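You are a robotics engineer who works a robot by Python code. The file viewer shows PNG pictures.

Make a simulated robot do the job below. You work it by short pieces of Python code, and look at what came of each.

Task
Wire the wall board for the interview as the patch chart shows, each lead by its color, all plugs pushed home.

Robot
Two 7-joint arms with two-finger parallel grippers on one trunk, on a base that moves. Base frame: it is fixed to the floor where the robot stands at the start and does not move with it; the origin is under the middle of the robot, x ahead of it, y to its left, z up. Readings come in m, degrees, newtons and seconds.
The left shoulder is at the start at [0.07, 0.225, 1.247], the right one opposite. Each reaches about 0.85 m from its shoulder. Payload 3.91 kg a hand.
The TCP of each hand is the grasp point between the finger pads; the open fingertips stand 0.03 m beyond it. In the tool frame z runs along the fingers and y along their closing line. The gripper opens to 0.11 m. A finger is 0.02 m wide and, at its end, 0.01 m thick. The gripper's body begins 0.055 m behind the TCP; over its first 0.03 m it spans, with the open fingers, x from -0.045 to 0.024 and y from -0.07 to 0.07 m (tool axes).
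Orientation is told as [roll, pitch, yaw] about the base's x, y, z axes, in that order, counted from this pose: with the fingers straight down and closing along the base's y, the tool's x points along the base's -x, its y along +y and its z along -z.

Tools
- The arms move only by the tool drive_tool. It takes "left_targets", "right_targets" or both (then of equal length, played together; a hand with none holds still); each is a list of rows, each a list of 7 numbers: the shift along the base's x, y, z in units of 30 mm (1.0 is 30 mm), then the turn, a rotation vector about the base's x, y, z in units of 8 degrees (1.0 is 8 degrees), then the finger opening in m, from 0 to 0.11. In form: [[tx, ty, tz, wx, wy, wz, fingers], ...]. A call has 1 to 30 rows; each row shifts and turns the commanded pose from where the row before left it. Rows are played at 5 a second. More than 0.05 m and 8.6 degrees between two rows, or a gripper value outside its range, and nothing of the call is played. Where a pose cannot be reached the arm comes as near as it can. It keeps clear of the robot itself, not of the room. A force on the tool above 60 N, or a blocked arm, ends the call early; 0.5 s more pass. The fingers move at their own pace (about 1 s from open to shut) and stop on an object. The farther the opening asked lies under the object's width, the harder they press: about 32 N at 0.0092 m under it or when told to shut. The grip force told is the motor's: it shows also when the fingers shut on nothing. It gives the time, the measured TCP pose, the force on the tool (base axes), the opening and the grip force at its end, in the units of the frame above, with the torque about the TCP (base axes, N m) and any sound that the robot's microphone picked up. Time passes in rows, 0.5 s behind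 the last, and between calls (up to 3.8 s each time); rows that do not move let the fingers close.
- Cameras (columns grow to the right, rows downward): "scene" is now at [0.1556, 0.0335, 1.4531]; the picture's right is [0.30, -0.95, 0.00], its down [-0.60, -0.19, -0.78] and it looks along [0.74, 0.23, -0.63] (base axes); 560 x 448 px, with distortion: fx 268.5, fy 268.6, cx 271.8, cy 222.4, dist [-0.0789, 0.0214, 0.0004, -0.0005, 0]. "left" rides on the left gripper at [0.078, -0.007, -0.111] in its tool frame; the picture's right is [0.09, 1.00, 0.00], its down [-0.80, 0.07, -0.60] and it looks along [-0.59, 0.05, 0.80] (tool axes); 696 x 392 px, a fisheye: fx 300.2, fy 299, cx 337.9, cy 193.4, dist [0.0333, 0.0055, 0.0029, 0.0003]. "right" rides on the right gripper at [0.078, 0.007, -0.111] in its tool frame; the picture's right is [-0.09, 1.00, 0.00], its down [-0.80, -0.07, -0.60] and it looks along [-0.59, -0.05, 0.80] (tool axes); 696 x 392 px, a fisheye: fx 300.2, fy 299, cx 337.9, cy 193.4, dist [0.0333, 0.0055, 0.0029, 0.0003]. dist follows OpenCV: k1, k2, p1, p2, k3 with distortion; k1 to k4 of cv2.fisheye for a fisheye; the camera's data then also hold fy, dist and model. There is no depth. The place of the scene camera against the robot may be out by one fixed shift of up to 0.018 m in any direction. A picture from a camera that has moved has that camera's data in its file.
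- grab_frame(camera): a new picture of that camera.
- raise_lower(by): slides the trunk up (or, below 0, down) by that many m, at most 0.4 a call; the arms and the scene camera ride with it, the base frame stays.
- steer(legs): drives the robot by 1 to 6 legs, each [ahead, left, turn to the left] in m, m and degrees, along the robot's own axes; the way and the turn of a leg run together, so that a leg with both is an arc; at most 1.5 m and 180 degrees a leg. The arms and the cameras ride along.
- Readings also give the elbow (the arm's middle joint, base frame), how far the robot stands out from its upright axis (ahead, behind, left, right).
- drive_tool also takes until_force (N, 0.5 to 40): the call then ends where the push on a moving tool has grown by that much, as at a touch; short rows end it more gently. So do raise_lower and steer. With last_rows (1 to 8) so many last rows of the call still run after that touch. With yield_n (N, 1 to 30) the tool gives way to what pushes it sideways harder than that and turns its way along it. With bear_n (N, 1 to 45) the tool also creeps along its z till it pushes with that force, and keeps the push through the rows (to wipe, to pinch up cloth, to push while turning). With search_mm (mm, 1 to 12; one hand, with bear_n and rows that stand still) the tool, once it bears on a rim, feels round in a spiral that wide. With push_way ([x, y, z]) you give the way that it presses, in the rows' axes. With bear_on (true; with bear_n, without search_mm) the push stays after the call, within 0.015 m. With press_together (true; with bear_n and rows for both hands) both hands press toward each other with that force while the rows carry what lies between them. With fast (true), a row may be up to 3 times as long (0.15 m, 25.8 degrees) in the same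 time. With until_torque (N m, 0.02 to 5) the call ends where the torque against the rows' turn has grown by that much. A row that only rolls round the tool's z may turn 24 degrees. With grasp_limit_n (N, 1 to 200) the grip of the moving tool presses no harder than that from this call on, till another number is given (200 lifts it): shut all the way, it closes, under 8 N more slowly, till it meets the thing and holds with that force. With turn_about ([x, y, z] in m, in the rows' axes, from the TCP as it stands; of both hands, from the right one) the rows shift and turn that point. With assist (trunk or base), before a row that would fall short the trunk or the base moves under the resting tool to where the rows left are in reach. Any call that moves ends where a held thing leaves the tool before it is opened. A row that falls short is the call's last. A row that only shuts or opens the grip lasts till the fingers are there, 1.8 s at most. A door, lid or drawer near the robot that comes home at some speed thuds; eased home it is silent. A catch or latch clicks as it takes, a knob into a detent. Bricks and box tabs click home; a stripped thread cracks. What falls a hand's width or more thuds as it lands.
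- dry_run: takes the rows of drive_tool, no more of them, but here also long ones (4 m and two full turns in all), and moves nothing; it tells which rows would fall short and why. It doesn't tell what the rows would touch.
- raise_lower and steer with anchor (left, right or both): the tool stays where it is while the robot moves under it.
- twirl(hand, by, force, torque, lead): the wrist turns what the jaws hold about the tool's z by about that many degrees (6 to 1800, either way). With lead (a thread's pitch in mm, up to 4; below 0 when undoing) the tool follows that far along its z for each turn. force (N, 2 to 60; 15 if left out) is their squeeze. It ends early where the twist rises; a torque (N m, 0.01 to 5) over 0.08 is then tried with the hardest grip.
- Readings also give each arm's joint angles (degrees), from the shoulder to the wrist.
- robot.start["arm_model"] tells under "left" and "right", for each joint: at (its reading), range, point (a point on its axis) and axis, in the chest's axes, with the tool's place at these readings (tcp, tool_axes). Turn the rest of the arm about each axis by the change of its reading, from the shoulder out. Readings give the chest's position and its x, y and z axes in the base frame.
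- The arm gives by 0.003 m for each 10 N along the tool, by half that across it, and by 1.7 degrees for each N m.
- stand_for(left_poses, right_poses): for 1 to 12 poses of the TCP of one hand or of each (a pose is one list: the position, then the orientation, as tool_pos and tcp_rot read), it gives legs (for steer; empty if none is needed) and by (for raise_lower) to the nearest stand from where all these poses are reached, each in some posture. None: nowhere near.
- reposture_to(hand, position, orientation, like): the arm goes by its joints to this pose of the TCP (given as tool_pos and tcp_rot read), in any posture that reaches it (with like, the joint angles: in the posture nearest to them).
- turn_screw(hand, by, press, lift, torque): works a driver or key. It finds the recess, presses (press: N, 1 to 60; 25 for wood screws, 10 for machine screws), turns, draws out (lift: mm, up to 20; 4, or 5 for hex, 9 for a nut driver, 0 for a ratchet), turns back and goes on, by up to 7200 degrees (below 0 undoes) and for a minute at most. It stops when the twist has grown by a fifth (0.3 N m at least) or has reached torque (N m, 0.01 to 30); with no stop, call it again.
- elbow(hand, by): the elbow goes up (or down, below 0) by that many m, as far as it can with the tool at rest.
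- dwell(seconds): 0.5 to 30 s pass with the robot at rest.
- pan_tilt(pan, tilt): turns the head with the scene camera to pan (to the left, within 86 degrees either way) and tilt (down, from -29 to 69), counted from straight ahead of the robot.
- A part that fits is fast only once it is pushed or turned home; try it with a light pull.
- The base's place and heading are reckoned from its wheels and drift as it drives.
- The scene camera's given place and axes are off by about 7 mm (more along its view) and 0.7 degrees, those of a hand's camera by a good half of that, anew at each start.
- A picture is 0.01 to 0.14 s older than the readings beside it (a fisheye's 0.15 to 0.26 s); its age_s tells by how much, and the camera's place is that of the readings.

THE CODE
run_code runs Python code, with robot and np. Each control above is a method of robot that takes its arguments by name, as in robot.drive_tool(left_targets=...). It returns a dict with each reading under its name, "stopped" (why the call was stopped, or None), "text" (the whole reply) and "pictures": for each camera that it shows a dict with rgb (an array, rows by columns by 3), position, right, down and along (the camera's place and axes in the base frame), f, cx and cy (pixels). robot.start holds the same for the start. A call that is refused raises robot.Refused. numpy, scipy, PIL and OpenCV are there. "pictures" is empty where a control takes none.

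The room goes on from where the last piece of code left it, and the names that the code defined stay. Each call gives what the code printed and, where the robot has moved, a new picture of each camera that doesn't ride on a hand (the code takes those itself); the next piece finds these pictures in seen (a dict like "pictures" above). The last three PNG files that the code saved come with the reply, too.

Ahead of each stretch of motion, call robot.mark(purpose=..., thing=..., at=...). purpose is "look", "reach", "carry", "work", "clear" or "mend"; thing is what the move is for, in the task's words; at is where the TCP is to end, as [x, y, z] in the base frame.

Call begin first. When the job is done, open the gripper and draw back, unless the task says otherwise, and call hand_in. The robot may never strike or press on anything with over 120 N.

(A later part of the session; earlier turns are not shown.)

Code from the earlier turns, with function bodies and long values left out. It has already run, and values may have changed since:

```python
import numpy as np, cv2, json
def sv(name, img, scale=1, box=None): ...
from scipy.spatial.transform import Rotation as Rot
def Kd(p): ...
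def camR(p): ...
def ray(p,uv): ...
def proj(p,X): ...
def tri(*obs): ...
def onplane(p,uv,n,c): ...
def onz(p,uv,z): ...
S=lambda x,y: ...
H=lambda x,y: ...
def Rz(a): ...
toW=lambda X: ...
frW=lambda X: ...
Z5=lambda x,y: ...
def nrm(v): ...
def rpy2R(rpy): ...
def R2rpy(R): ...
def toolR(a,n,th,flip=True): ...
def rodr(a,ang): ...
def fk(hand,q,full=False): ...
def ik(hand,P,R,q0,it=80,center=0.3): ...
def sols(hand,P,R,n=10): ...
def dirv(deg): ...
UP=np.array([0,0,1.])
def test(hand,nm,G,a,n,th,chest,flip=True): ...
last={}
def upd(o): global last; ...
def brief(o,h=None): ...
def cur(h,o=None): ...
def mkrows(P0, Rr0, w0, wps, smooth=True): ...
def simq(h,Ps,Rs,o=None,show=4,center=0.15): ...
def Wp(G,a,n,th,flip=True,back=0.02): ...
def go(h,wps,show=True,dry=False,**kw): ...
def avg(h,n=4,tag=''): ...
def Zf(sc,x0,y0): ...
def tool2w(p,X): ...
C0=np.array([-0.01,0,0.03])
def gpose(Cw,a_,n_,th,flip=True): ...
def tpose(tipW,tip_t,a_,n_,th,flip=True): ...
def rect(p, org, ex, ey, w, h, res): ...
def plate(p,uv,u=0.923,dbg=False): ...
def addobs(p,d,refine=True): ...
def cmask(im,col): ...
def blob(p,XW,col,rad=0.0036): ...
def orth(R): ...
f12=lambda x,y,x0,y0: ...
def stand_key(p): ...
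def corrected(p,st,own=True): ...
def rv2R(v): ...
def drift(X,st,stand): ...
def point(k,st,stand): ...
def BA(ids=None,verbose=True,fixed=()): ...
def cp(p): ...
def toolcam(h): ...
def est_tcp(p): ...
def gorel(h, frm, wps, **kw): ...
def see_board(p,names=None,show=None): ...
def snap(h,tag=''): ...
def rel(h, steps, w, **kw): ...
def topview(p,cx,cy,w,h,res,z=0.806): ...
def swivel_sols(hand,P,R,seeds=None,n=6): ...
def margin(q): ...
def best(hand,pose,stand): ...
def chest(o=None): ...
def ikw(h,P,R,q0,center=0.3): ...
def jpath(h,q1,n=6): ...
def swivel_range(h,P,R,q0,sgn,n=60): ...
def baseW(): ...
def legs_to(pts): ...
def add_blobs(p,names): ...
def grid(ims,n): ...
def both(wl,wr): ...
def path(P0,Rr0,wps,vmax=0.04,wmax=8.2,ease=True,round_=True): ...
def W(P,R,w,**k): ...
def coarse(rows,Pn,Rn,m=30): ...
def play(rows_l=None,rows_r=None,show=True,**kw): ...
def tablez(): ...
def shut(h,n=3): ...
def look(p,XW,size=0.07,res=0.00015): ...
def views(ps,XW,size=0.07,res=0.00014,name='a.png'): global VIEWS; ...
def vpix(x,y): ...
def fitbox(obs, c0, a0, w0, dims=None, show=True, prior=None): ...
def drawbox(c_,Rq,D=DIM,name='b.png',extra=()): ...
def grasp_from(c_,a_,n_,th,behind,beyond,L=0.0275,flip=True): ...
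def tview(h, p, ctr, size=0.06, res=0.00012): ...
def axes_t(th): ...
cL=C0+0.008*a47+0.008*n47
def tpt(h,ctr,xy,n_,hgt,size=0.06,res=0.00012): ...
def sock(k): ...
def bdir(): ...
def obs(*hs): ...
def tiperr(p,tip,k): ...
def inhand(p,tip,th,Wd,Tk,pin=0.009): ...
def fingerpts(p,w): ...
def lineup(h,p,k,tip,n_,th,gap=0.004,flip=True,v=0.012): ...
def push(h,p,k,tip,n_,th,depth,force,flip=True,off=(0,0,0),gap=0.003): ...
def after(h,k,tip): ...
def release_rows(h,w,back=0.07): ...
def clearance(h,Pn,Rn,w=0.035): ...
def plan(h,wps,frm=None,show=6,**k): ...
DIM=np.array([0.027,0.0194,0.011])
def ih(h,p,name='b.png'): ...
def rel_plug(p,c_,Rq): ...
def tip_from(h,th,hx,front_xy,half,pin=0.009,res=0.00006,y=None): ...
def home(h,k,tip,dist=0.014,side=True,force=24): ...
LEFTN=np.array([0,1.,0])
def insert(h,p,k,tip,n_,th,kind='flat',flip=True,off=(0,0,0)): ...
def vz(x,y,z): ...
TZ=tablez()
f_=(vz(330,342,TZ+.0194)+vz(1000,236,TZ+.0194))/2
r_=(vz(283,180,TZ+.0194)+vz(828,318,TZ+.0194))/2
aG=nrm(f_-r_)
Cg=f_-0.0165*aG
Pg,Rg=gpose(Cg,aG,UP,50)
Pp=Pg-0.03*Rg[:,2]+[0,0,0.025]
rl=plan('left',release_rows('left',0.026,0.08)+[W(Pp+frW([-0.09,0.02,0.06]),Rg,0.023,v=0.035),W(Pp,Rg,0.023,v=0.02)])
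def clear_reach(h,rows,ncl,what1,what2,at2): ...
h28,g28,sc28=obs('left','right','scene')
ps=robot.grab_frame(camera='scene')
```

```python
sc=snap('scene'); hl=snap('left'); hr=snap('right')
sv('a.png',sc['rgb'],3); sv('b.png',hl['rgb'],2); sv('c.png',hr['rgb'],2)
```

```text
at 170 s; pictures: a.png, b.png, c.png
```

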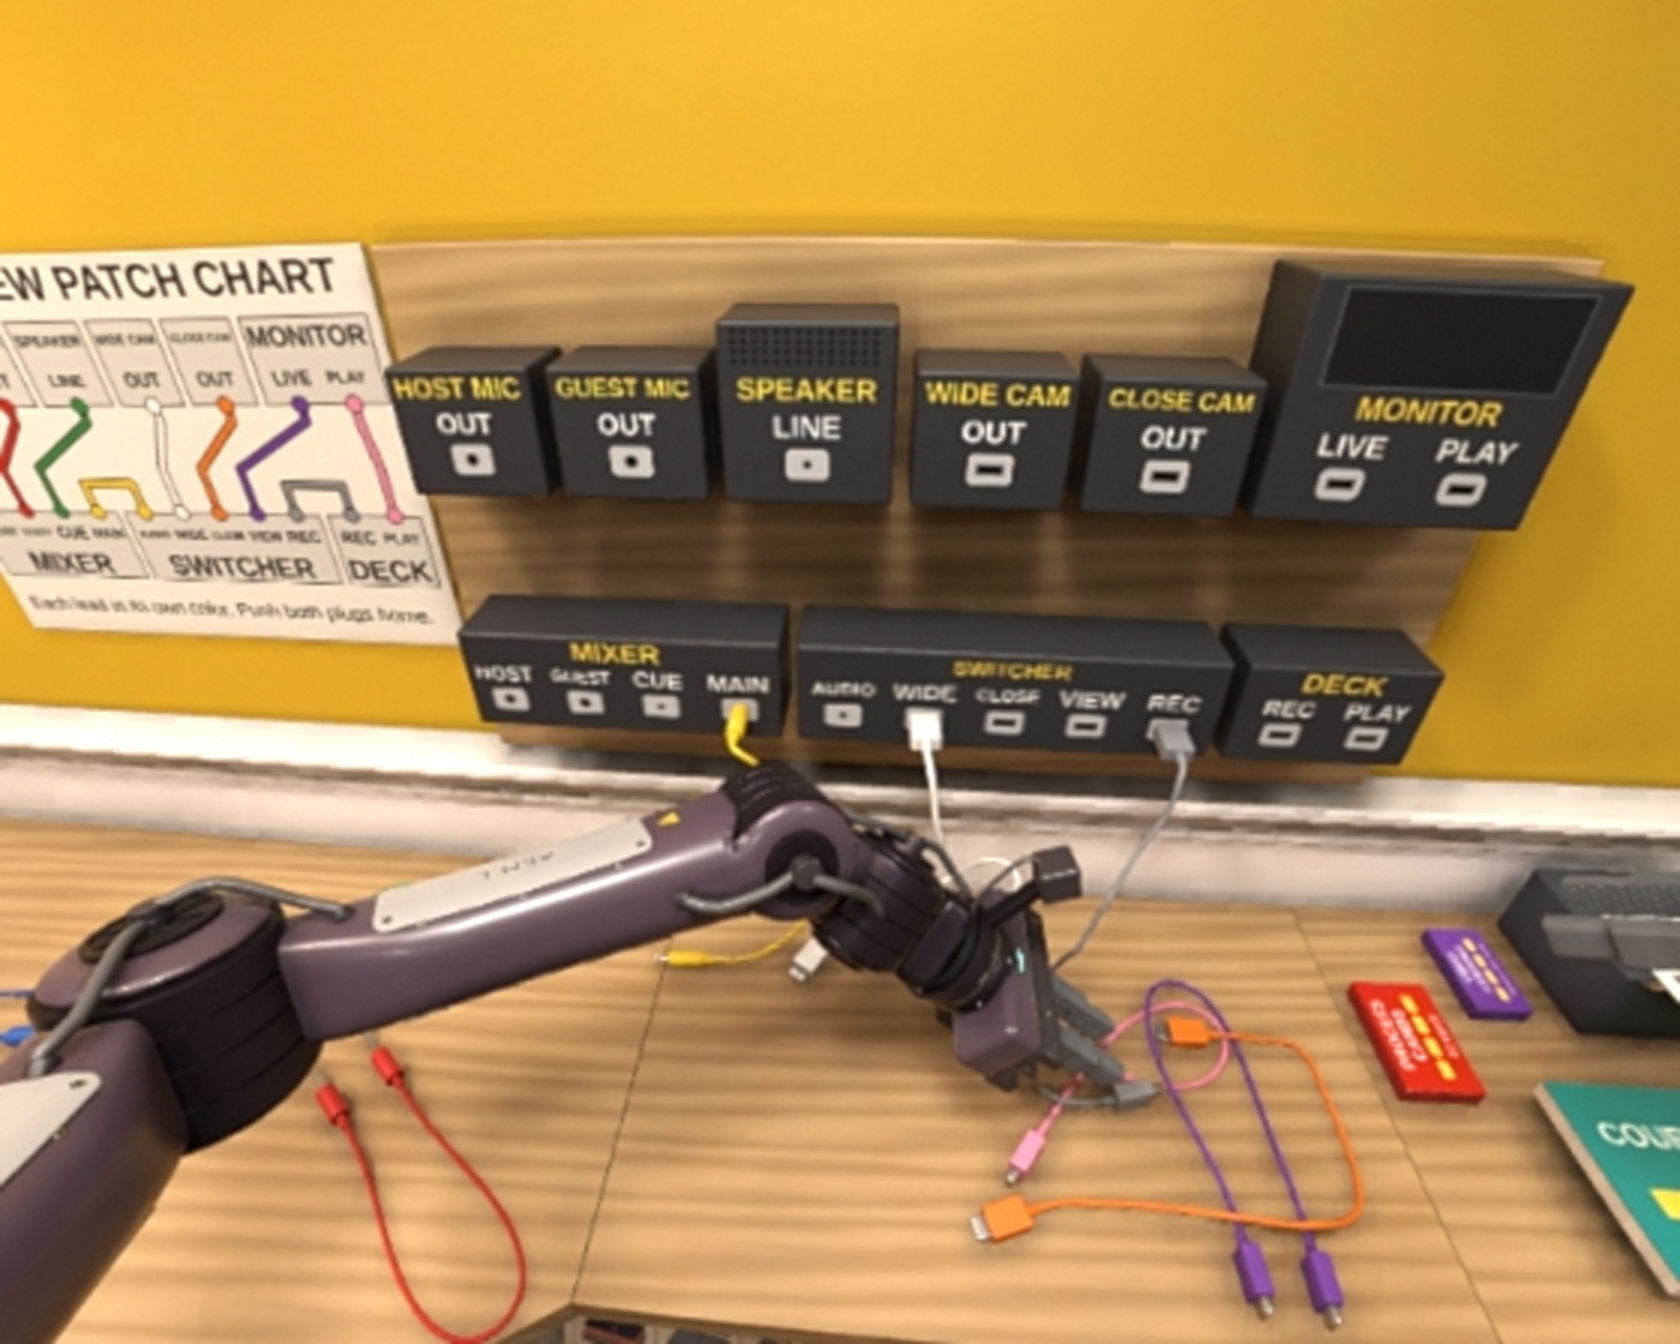

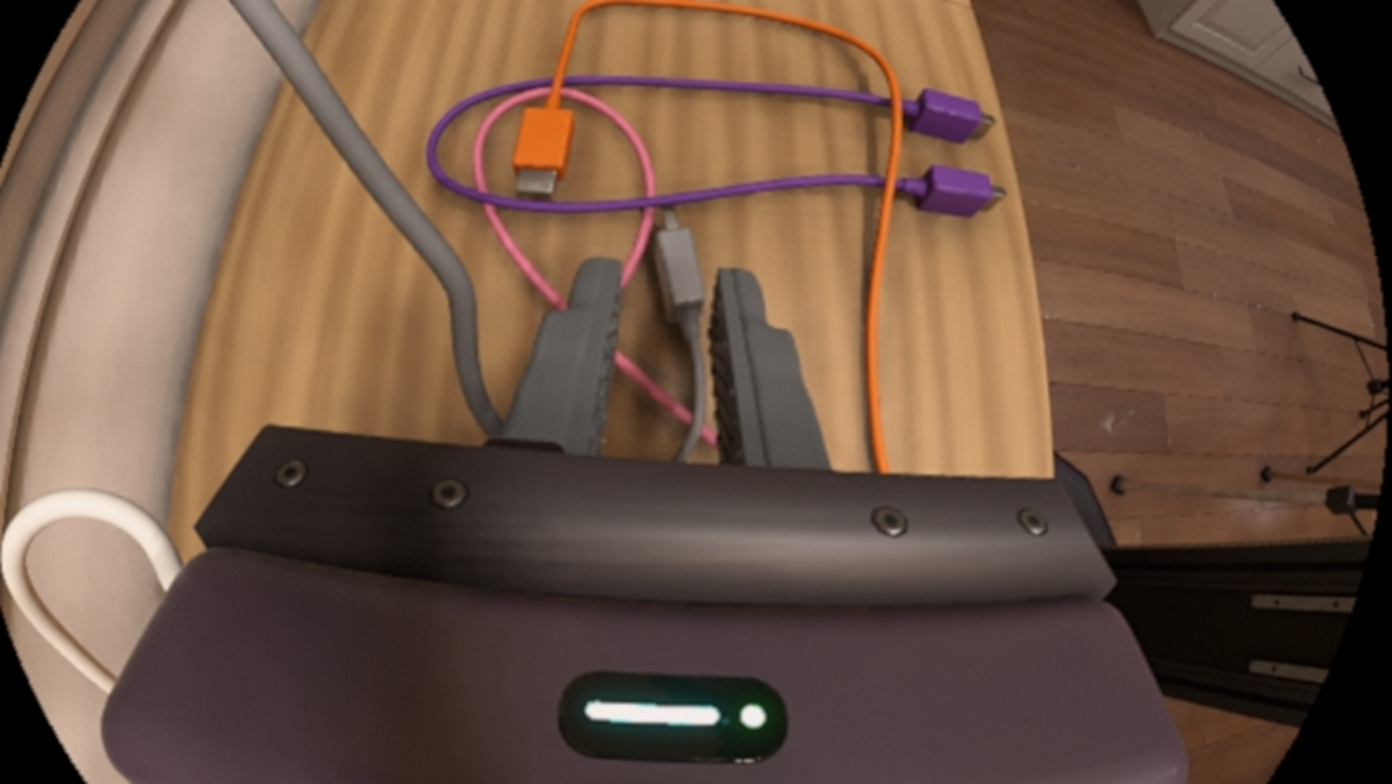

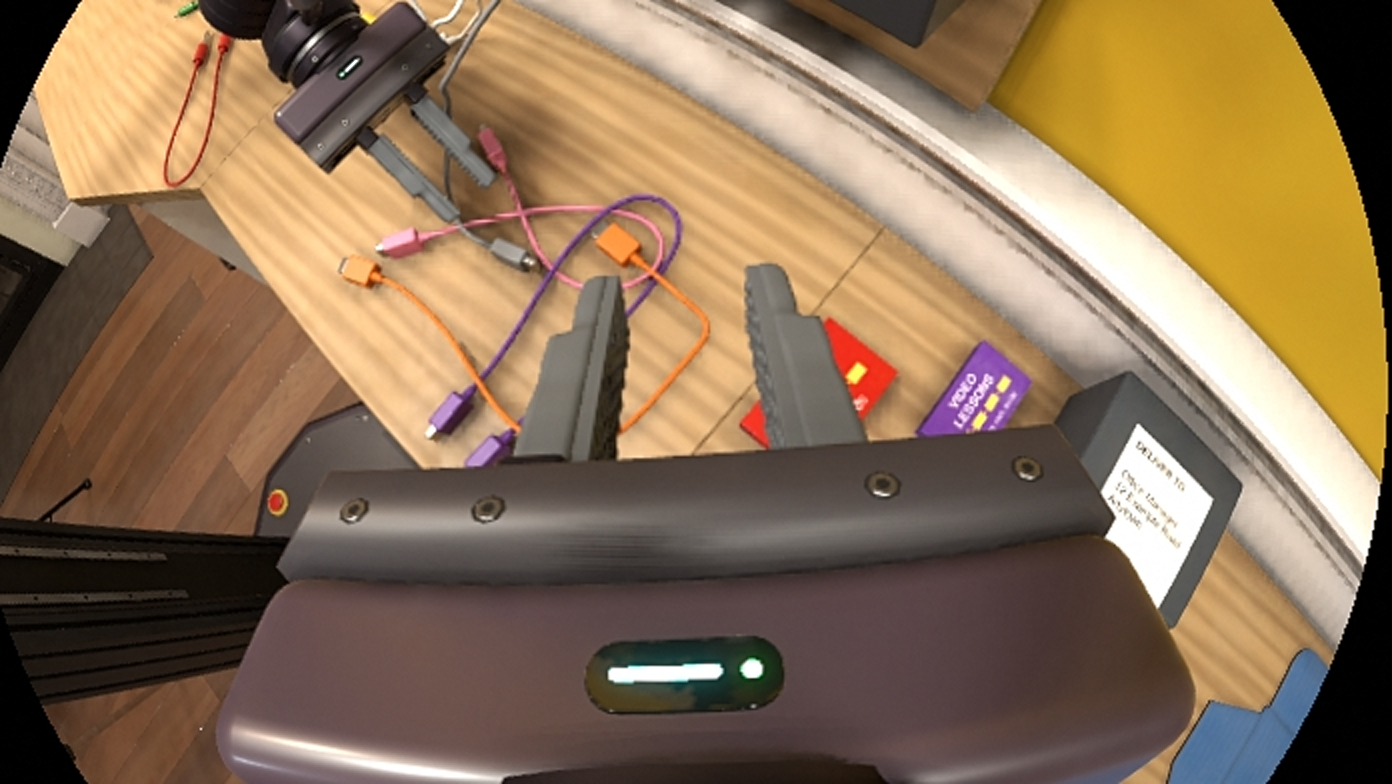

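```python
sv('a.png',sc['rgb'],8,(220,240,400,390)); sv('b.png',hl['rgb'],5,(0,190,200,392)); sv('c.png',hr['rgb'],7,(130,0,330,150))
print(C0,cL,DIM,tablez()); brief(last)
```

```text
[-0.01  0.    0.03] [0.0013 0.     0.0304] [0.027  0.0194 0.011 ] 0.8003539500184828
t=170.2 stopped=None
 left W=[ 0.775  -0.3108  0.8745] rpy=[0.1, 49.4, 103.1] F=[-0.6 -0.6  0.5] M=[ 0.05 -0.02  0.03] w=0.0229 g=0.0 q=[68, 19, -80, 84, -47, 5, -124]
 right W=[ 0.7474 -0.5611  1.0474] rpy=[-0.1, 50.3, -122.0] F=[ 0.3  1.1 -0.6] M=[ 0.01 -0.04  0.  ] w=0.0318 g=0.2 q=[133, 104, -113, 110, -67, 25, -116]
 left joints allow a turn about the tool's z of: [90.0, -320.0] | heard: pop, thud, thud
at 170 s; pictures: a.png, b.png, c.png
```

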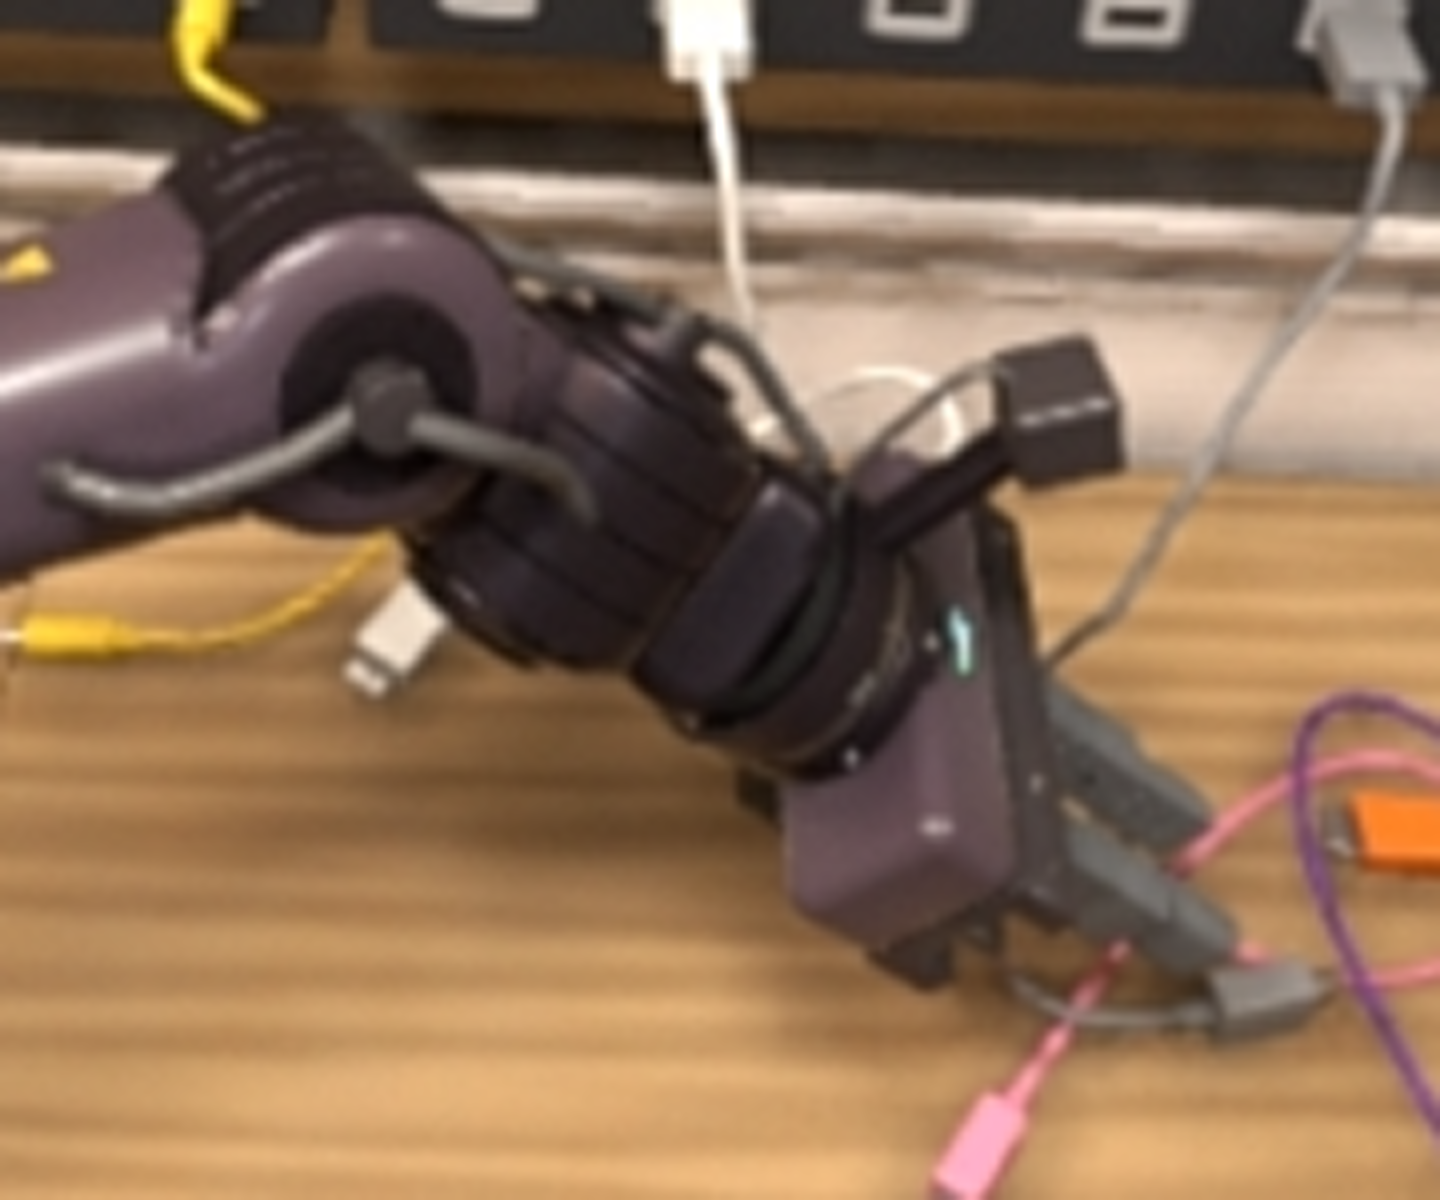

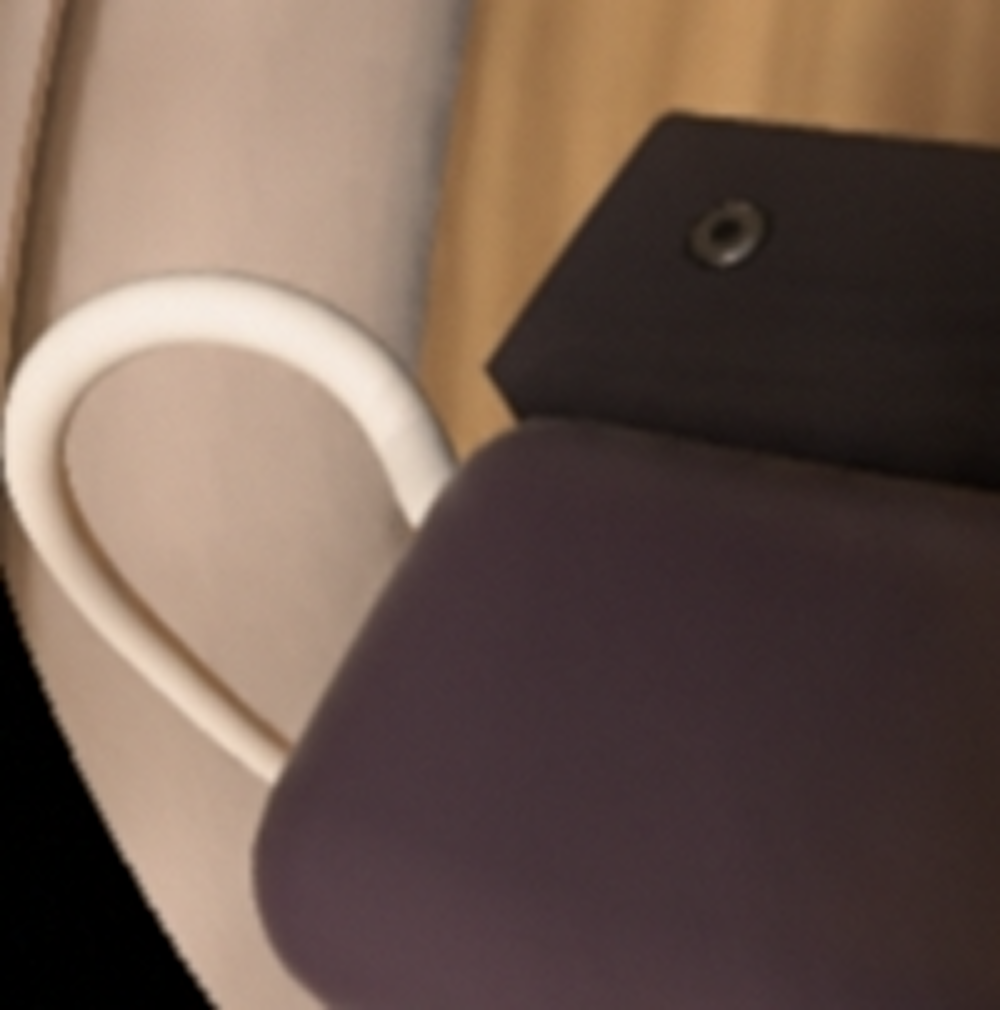

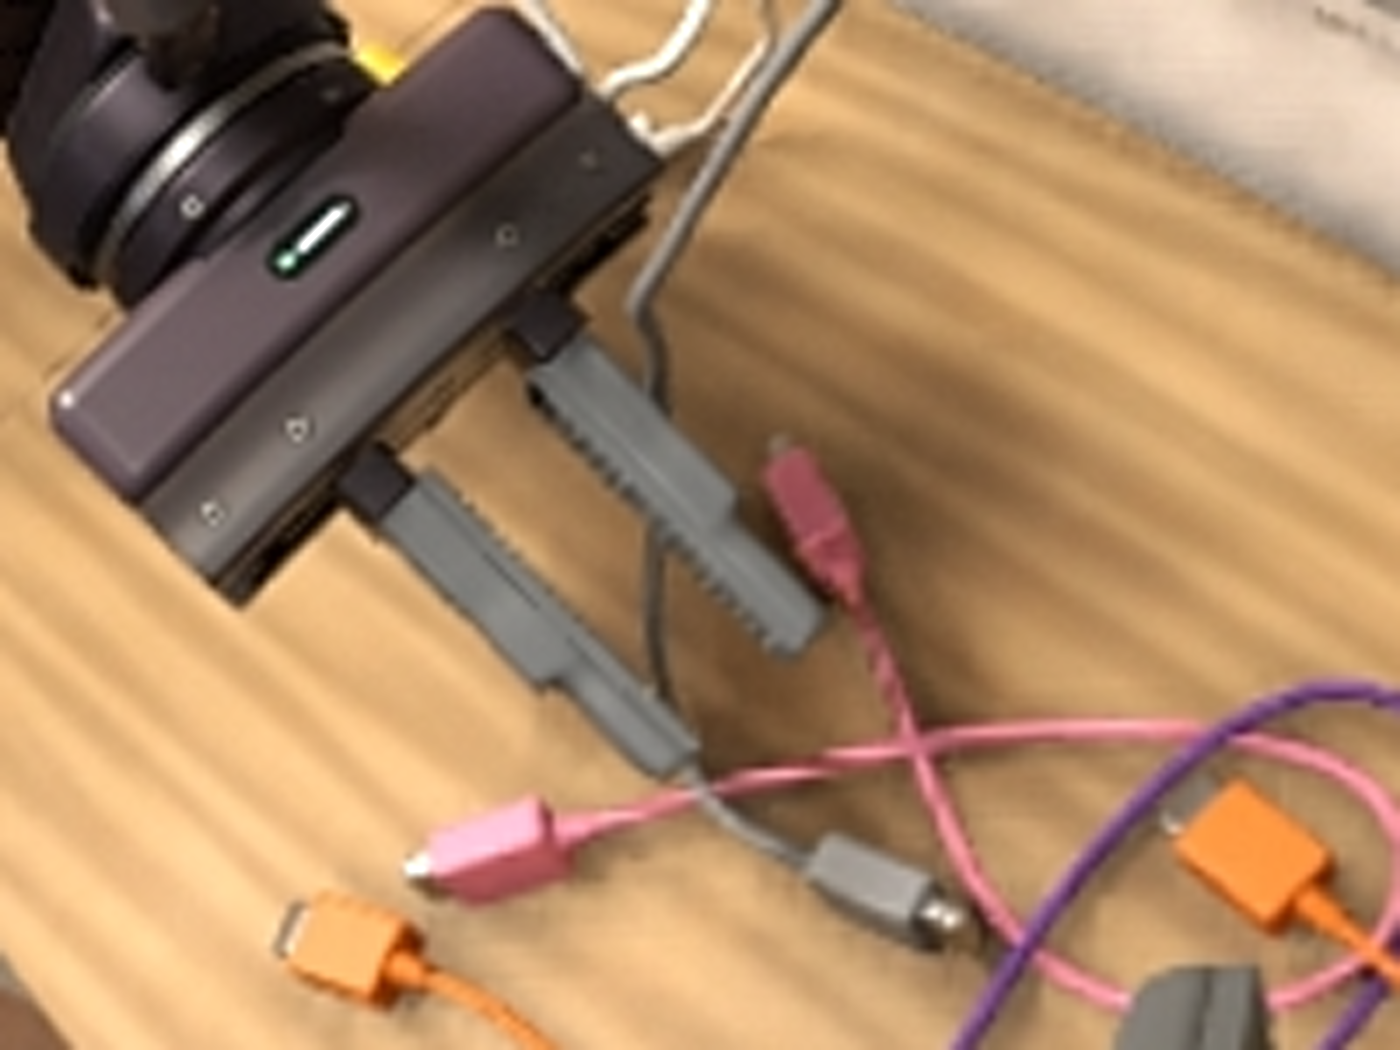

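```python
qs,ql,qr=cp(sc),cp(hl),cp(hr)
X,r=tri((qs,Zf(8,220,240)(1115,612)),(qr,Zf(7,130,0)(635,305)),(ql,H(455,275))); print('kink',toW(X),r)
X,r=tri((qs,Zf(8,220,240)(1005,985)),(qr,Zf(7,130,0)(655,660))); print('low bend',toW(X),r)
X,r=tri((qs,Zf(8,220,240)(950,410)),(ql,Zf(5,0,190)(210,305))); print('white loop',toW(X),r)
views([ql,qr,qs],[0.775,-0.36,0.81],0.07,0.00012)
```

```text
kink [ 0.806  -0.3062  0.9248] [array([ 0.2, -0.3]), array([0.2, 0. ]), array([2.2, 2.1])]
low bend [ 0.7694 -0.2874  0.8237] [array([-1.1, -3.3]), array([-1.2,  4.3])]
white loop [ 0.8601 -0.2686  0.9337] [array([-0.2,  0.4]), array([-2.8, -2.1])]
at 170 s; pictures: a.png
```

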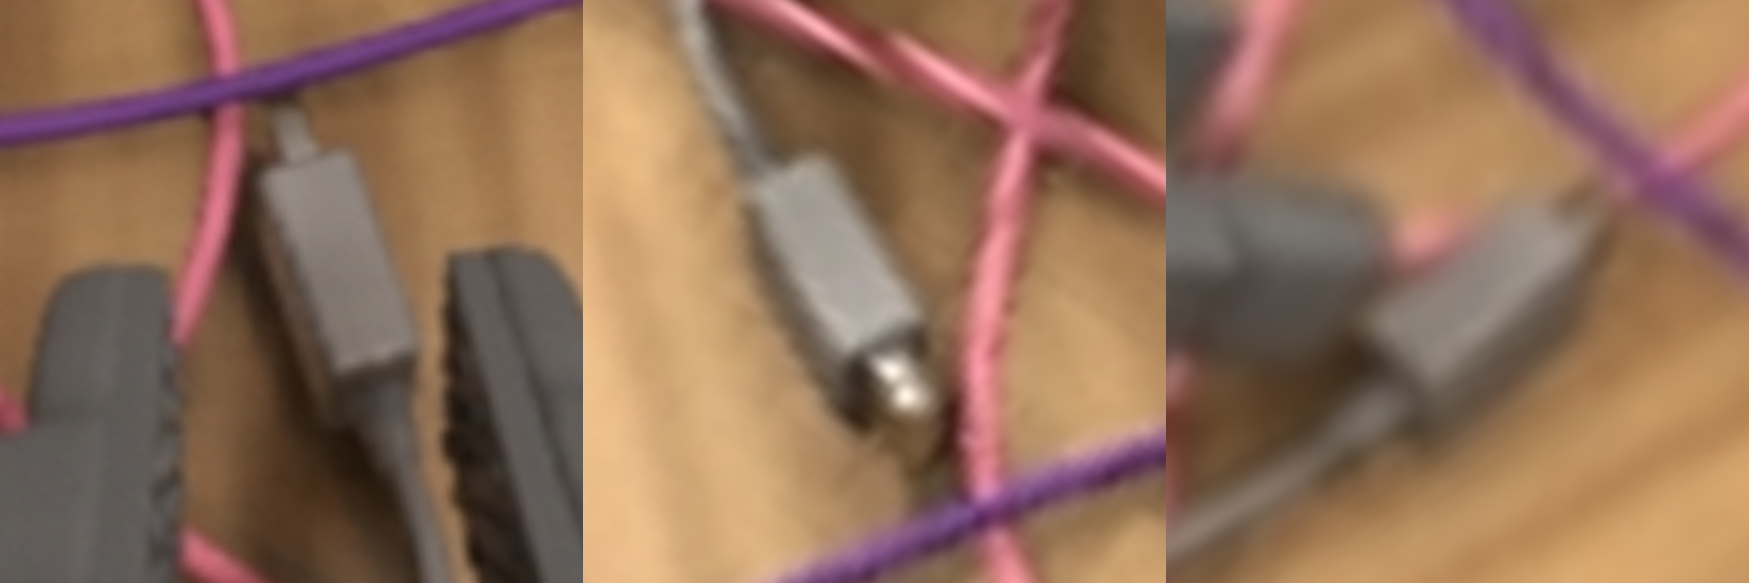

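```python
c_,Rq=fitbox([((1,1,-1),(262,174)),((1,1,1),(352,150)),((-1,1,-1),(335,376)),((-1,1,1),(416,356)),((-1,-1,-1),(318,425)),
 ((-1,1,1),(752,188)),((-1,1,-1),(828,153)),((1,1,1),(850,352)),((1,1,-1),(922,318)),((1,-1,1),(845,420))],np.array([0.775,-0.36,0.81]),dirv(-80),[0,0,1.])
print(np.degrees(np.arctan2(Rq[1,0],Rq[0,0])))
for xy in [(195,300),(222,190),(228,120)]: print('pink',vz(*xy,0.803))
for xy in [(150,110),(290,75),(420,35)]: print('purple',vz(*xy,0.806))
```

```text
c [ 0.77   -0.3596  0.8101] a [ 0.234  -0.971   0.0489] w [-0.0417  0.0402  0.9983] dims [0.027  0.0194 0.011 ] rms 0.7791691863642773
-76.45015305330266
pink [ 0.7868 -0.3626  0.803 ]
pink [ 0.7829 -0.3777  0.803 ]
pink [ 0.7817 -0.3879  0.803 ]
purple [ 0.7916 -0.3882  0.806 ]
purple [ 0.7734 -0.3924  0.806 ]
purple [ 0.756  -0.3976  0.806 ]
at 170 s; pictures: b.png
```

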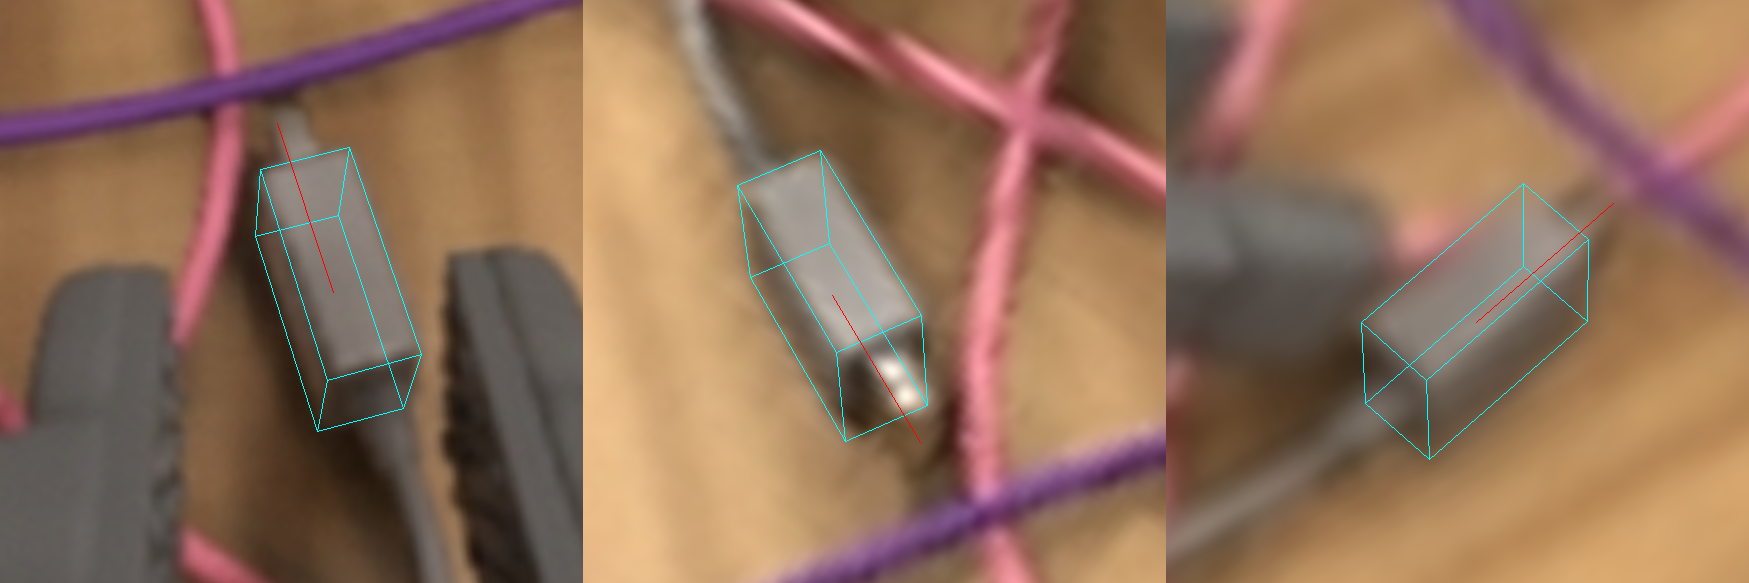

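```python
aG=dirv(-76.5); thG=50
PG,RG=grasp_from(np.r_[c_[:2],0.810],aG,UP,thG,0.016,0.0045,L=0.027)
print(toW(PG))
robot.mark(purpose='reach',thing='gray lead, second plug',at=list(map(float,PG)))
rows=plan('left',[W(PG+frW([0,0,0.02])-0.004*frW(aG),RG,0.022,v=0.012)],frm=est_tcp(hl),show=0)
o=play(rows_l=rows,until_force=4)
hl,hr,sc=obs('left','right','scene')
views([cp(hl),cp(hr),cp(sc)],[0.775,-0.36,0.81],0.07,0.00012); sv('b.png',hr['rgb'],7,(130,0,330,150))
```

```text
[ 0.7655 -0.3411  0.8324]
3 rows; every row is in reach
clear: body-board 0.071 (row 0), fingers-board 0.143, body-table 0.053, fingers-table 0.026
t=172.1 stopped=None
 left W=[ 0.7642 -0.3384  0.852 ] rpy=[-0.1, 50.2, 117.2] F=[ 0.3  0.4 -1.1] M=[0. 0. 0.] w=0.0229 g=0.1 q=[61, 18, -81, 90, -38, -12, -116]
 left joints allow a turn about the tool's z of: [100.0, -220.0]
[[], [], ['host', 'guest', 'cue', 'audio', 'close', 'view', 'drec', 'dplay', 'hostmic', 'guestmic', 'speaker', 'widecam', 'closecam', 'live', 'mplay']]
at 172 s; pictures: scene, a.png, b.png
```

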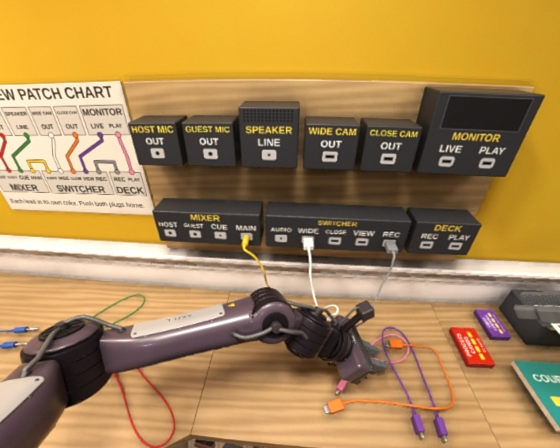

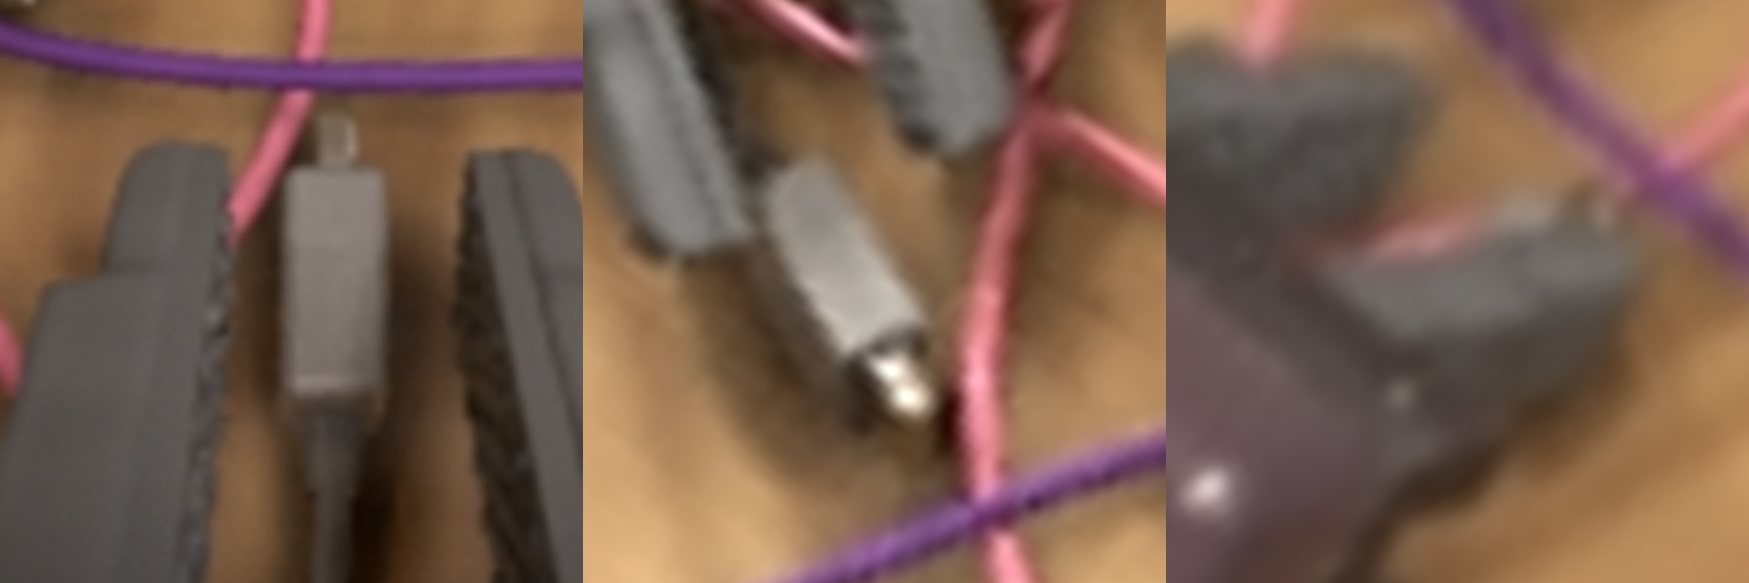

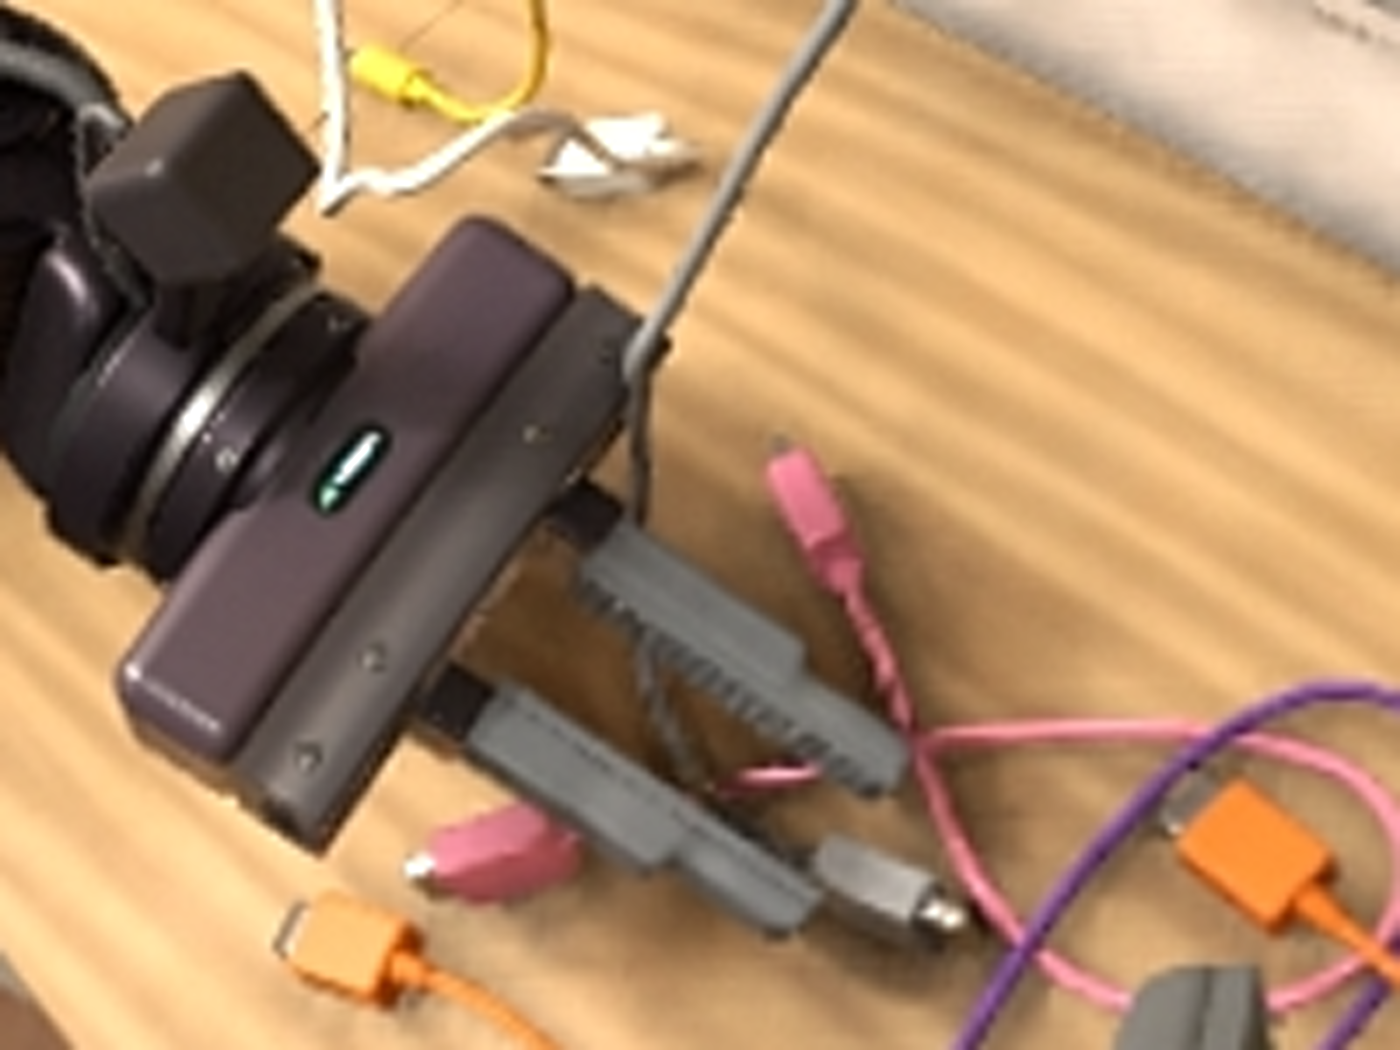

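```python
c_,Rq=fitbox([((1,1,-1),(285,171)),((1,1,1),(386,171)),((-1,1,-1),(281,396)),((-1,1,1),(385,396)),
 ((-1,1,1),(762,190)),((-1,1,-1),(828,157)),((1,1,1),(850,352)),((1,1,-1),(922,318)),((1,-1,1),(845,420))],c_,aG,[0,0,1.],show=False)
ang=np.degrees(np.arctan2(Rq[1,0],Rq[0,0])); print(ang)
aG=dirv(ang); PG,RG=grasp_from(np.r_[c_[:2],0.810],aG,UP,thG,0.016,0.0045,L=0.027); print(toW(PG))
rows=plan('left',[W(PG,RG,0.022,v=0.008)],frm=est_tcp(hl),show=0)
o=play(rows_l=rows,until_force=4)
hl,hr=obs('left','right')
views([cp(hl),cp(hr)],[0.775,-0.36,0.81],0.07,0.0001)
```

```text
c [ 0.7701 -0.3593  0.8098] a [ 0.2416 -0.9701  0.0223] w [-0.0296  0.0156  0.9994] dims [0.027  0.0194 0.011 ] rms 0.7664536915074852
-76.01586187483797
[ 0.7655 -0.3408  0.8324]
3 rows; every row is in reach
clear: body-board 0.108 (row 0), fingers-board 0.150, body-table 0.033, fingers-table 0.006
t=173.8 stopped=None
 left W=[ 0.7661 -0.3401  0.8317] rpy=[-0.1, 49.6, 117.0] F=[ 0.5  0.1 -0.4] M=[ 0.    0.02 -0.01] w=0.0229 g=0.1 q=[60, 17, -82, 87, -36, -12, -118]
 left joints allow a turn about the tool's z of: [100.0, -210.0]
[[], []]
at 174 s; pictures: scene, a.png
```

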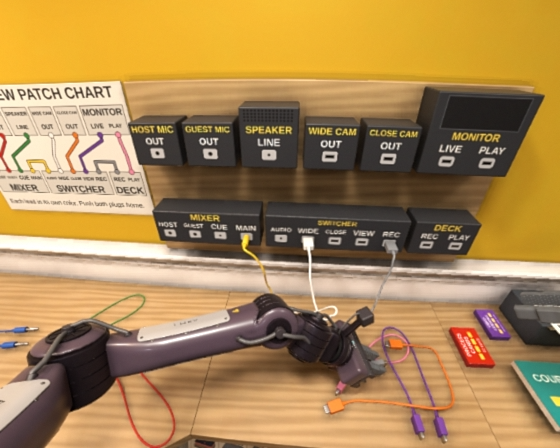

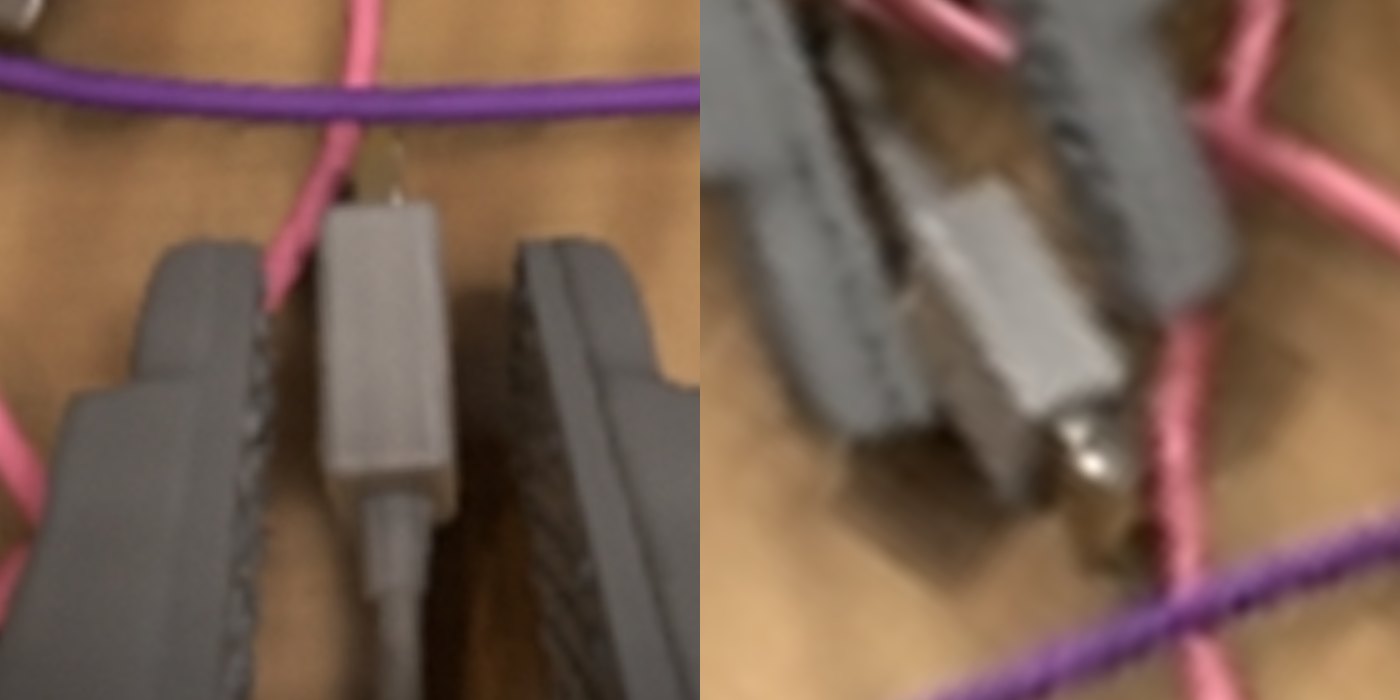

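```python
c_,Rq=fitbox([((1,1,-1),(322,205)),((1,1,1),(437,205)),((-1,1,-1),(322,474)),((-1,1,1),(453,471)),((-1,-1,1),(458,520)),
 ((-1,1,1),(912,212)),((-1,1,-1),(998,178)),((1,1,1),(1035,418)),((1,1,-1),(1122,377)),((1,-1,1),(1005,497))],c_,aG,[0,0,1.],show=False)
print(rel_plug(hl,c_,Rq))
o=shut('left')
hl,hr=obs('left','right')
views([cp(hl),cp(hr)],[0.775,-0.36,0.81],0.07,0.0001)
```

```text
c [ 0.7705 -0.3589  0.8102] a [ 0.2481 -0.9687  0.0091] w [0.0988 0.0346 0.9945] dims [0.027  0.0194 0.011 ] rms 0.6495023278981394
theta 49.096373188635695 a_y -0.011176972482166697 centre a,n,y 0.002587885259022503 0.005670949996494364 0.0003685212650373972
(np.float64(49.096373188635695), np.float64(0.005670949996494364))
t=175.0 stopped=None
 left W=[ 0.766  -0.3399  0.8314] rpy=[0.2, 50.2, 117.1] F=[-0.4 -1.1 -0.7] M=[ 0.03 -0.02  0.01] w=0.0109 g=32.1 q=[60, 17, -82, 87, -36, -12, -118]
 left joints allow a turn about the tool's z of: [100.0, -210.0]
[[], []]
at 175 s; pictures: scene, a.png
```

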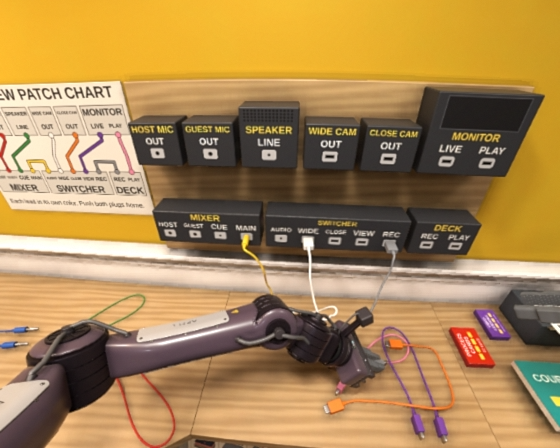

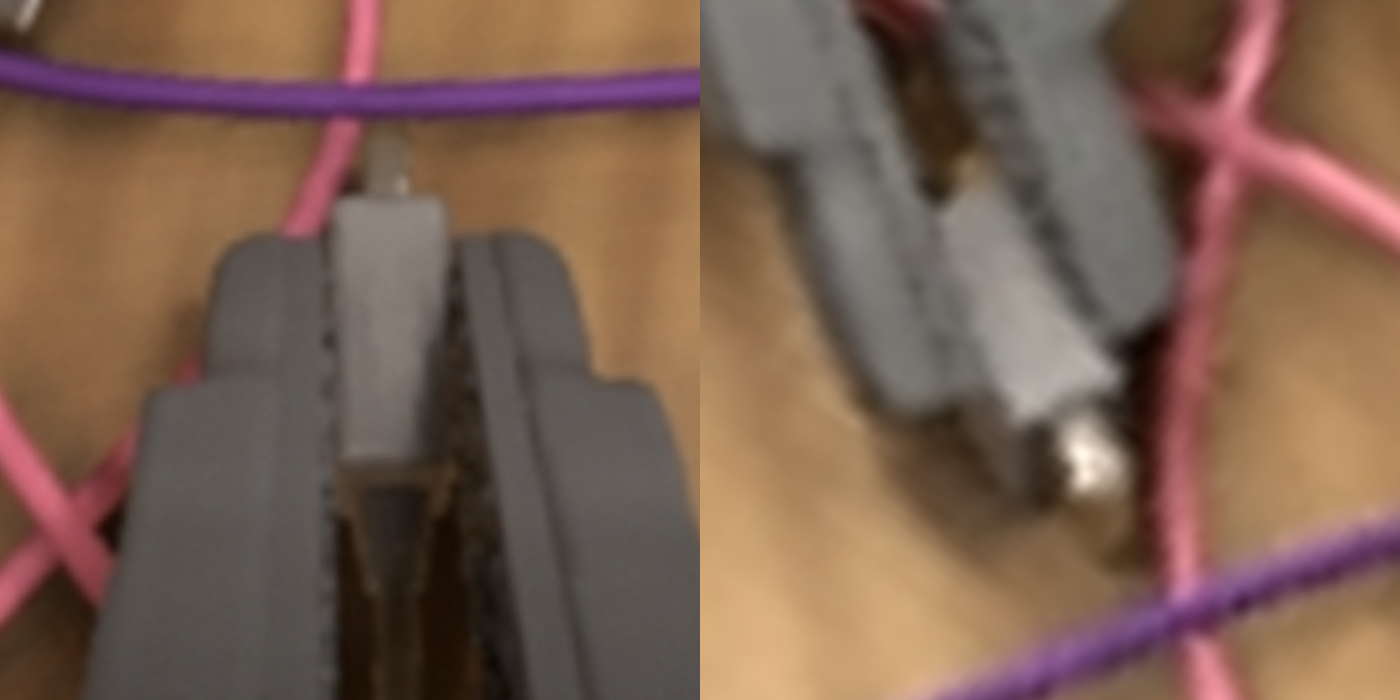

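```python
c_,Rq=fitbox([((1,1,-1),(333,197)),((1,1,1),(447,197)),((-1,1,-1),(335,464)),((-1,1,1),(456,462)),
 ((1,1,1),(1025,420)),((1,1,-1),(1117,382)),((1,-1,1),(1018,497))],c_,aG,[0,0,1.],show=True)
th_,hx=rel_plug(hl,c_,Rq)
P_,R_=est_tcp(hl); tipG=R_.T@(frW(c_+Rq[:,0]*(0.0135+0.009))-P_); print(tipG)
a_,n_=axes_t(50); print((tipG-C0)@a_,(tipG-C0)@n_)
aW=bdir()
P1,R1=P_+[0,0,0.035],R_
P3,R3=tpose(sock('drec')-0.018*aW,tipG,aW,LEFTN,50)
Rm=rv2R(0.75*Rot.from_matrix(R3@R_.T).as_rotvec())@R_; P2=frW([0.82,-0.43,0.99])-Rm@tipG
rows=plan('left',[W(P1,R1,0,v=0.02),W(P2,Rm,0),W(P3,R3,0,v=0.025)],frm=(P_,R_),show=3)
```

```text
c [ 0.7709 -0.3585  0.8115] a [ 0.2338 -0.9715 -0.04  ] w [-0.0262 -0.0474  0.9985] dims [0.027  0.0194 0.011 ] rms 0.40925878565697055
theta 52.467078328575646 a_y 0.0023952443764420845 centre a,n,y 0.0015437992717080582 0.006745684908487856 -0.0002259859231566416
[ 0.01   -0.0002  0.045 ]
0.02431181934131036 0.005704461839511129
16 rows; every row is in reach
clear: body-board 0.070 (row 16), fingers-board 0.028, body-table 0.032, fingers-table 0.005
0 [  61   17  -84   86  -35  -10 -117] 0.0 elb [0.61 0.12 1.03]
3 [  63   19  -82   91  -34   -9 -106] 0.0 elb [0.61 0.13 1.04]
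6 [ 56  19 -76  94 -24 -10 -94] 0.0 elb [0.59 0.13 1.01]
9 [ 47  17 -71  96 -12 -15 -83] 0.0 elb [0.57 0.12 0.97]
12 [ 41  11 -69  97   2 -22 -76] 0.0 elb [0.55 0.09 0.94]
15 [ 41   0 -67  89  15 -27 -65] 0.0 elb [0.55 0.04 0.94]
16 [ 43  -4 -67  85  19 -29 -60] 0.0 elb [0.56 0.02 0.95]
at 175 s; pictures: scene, b.png
```

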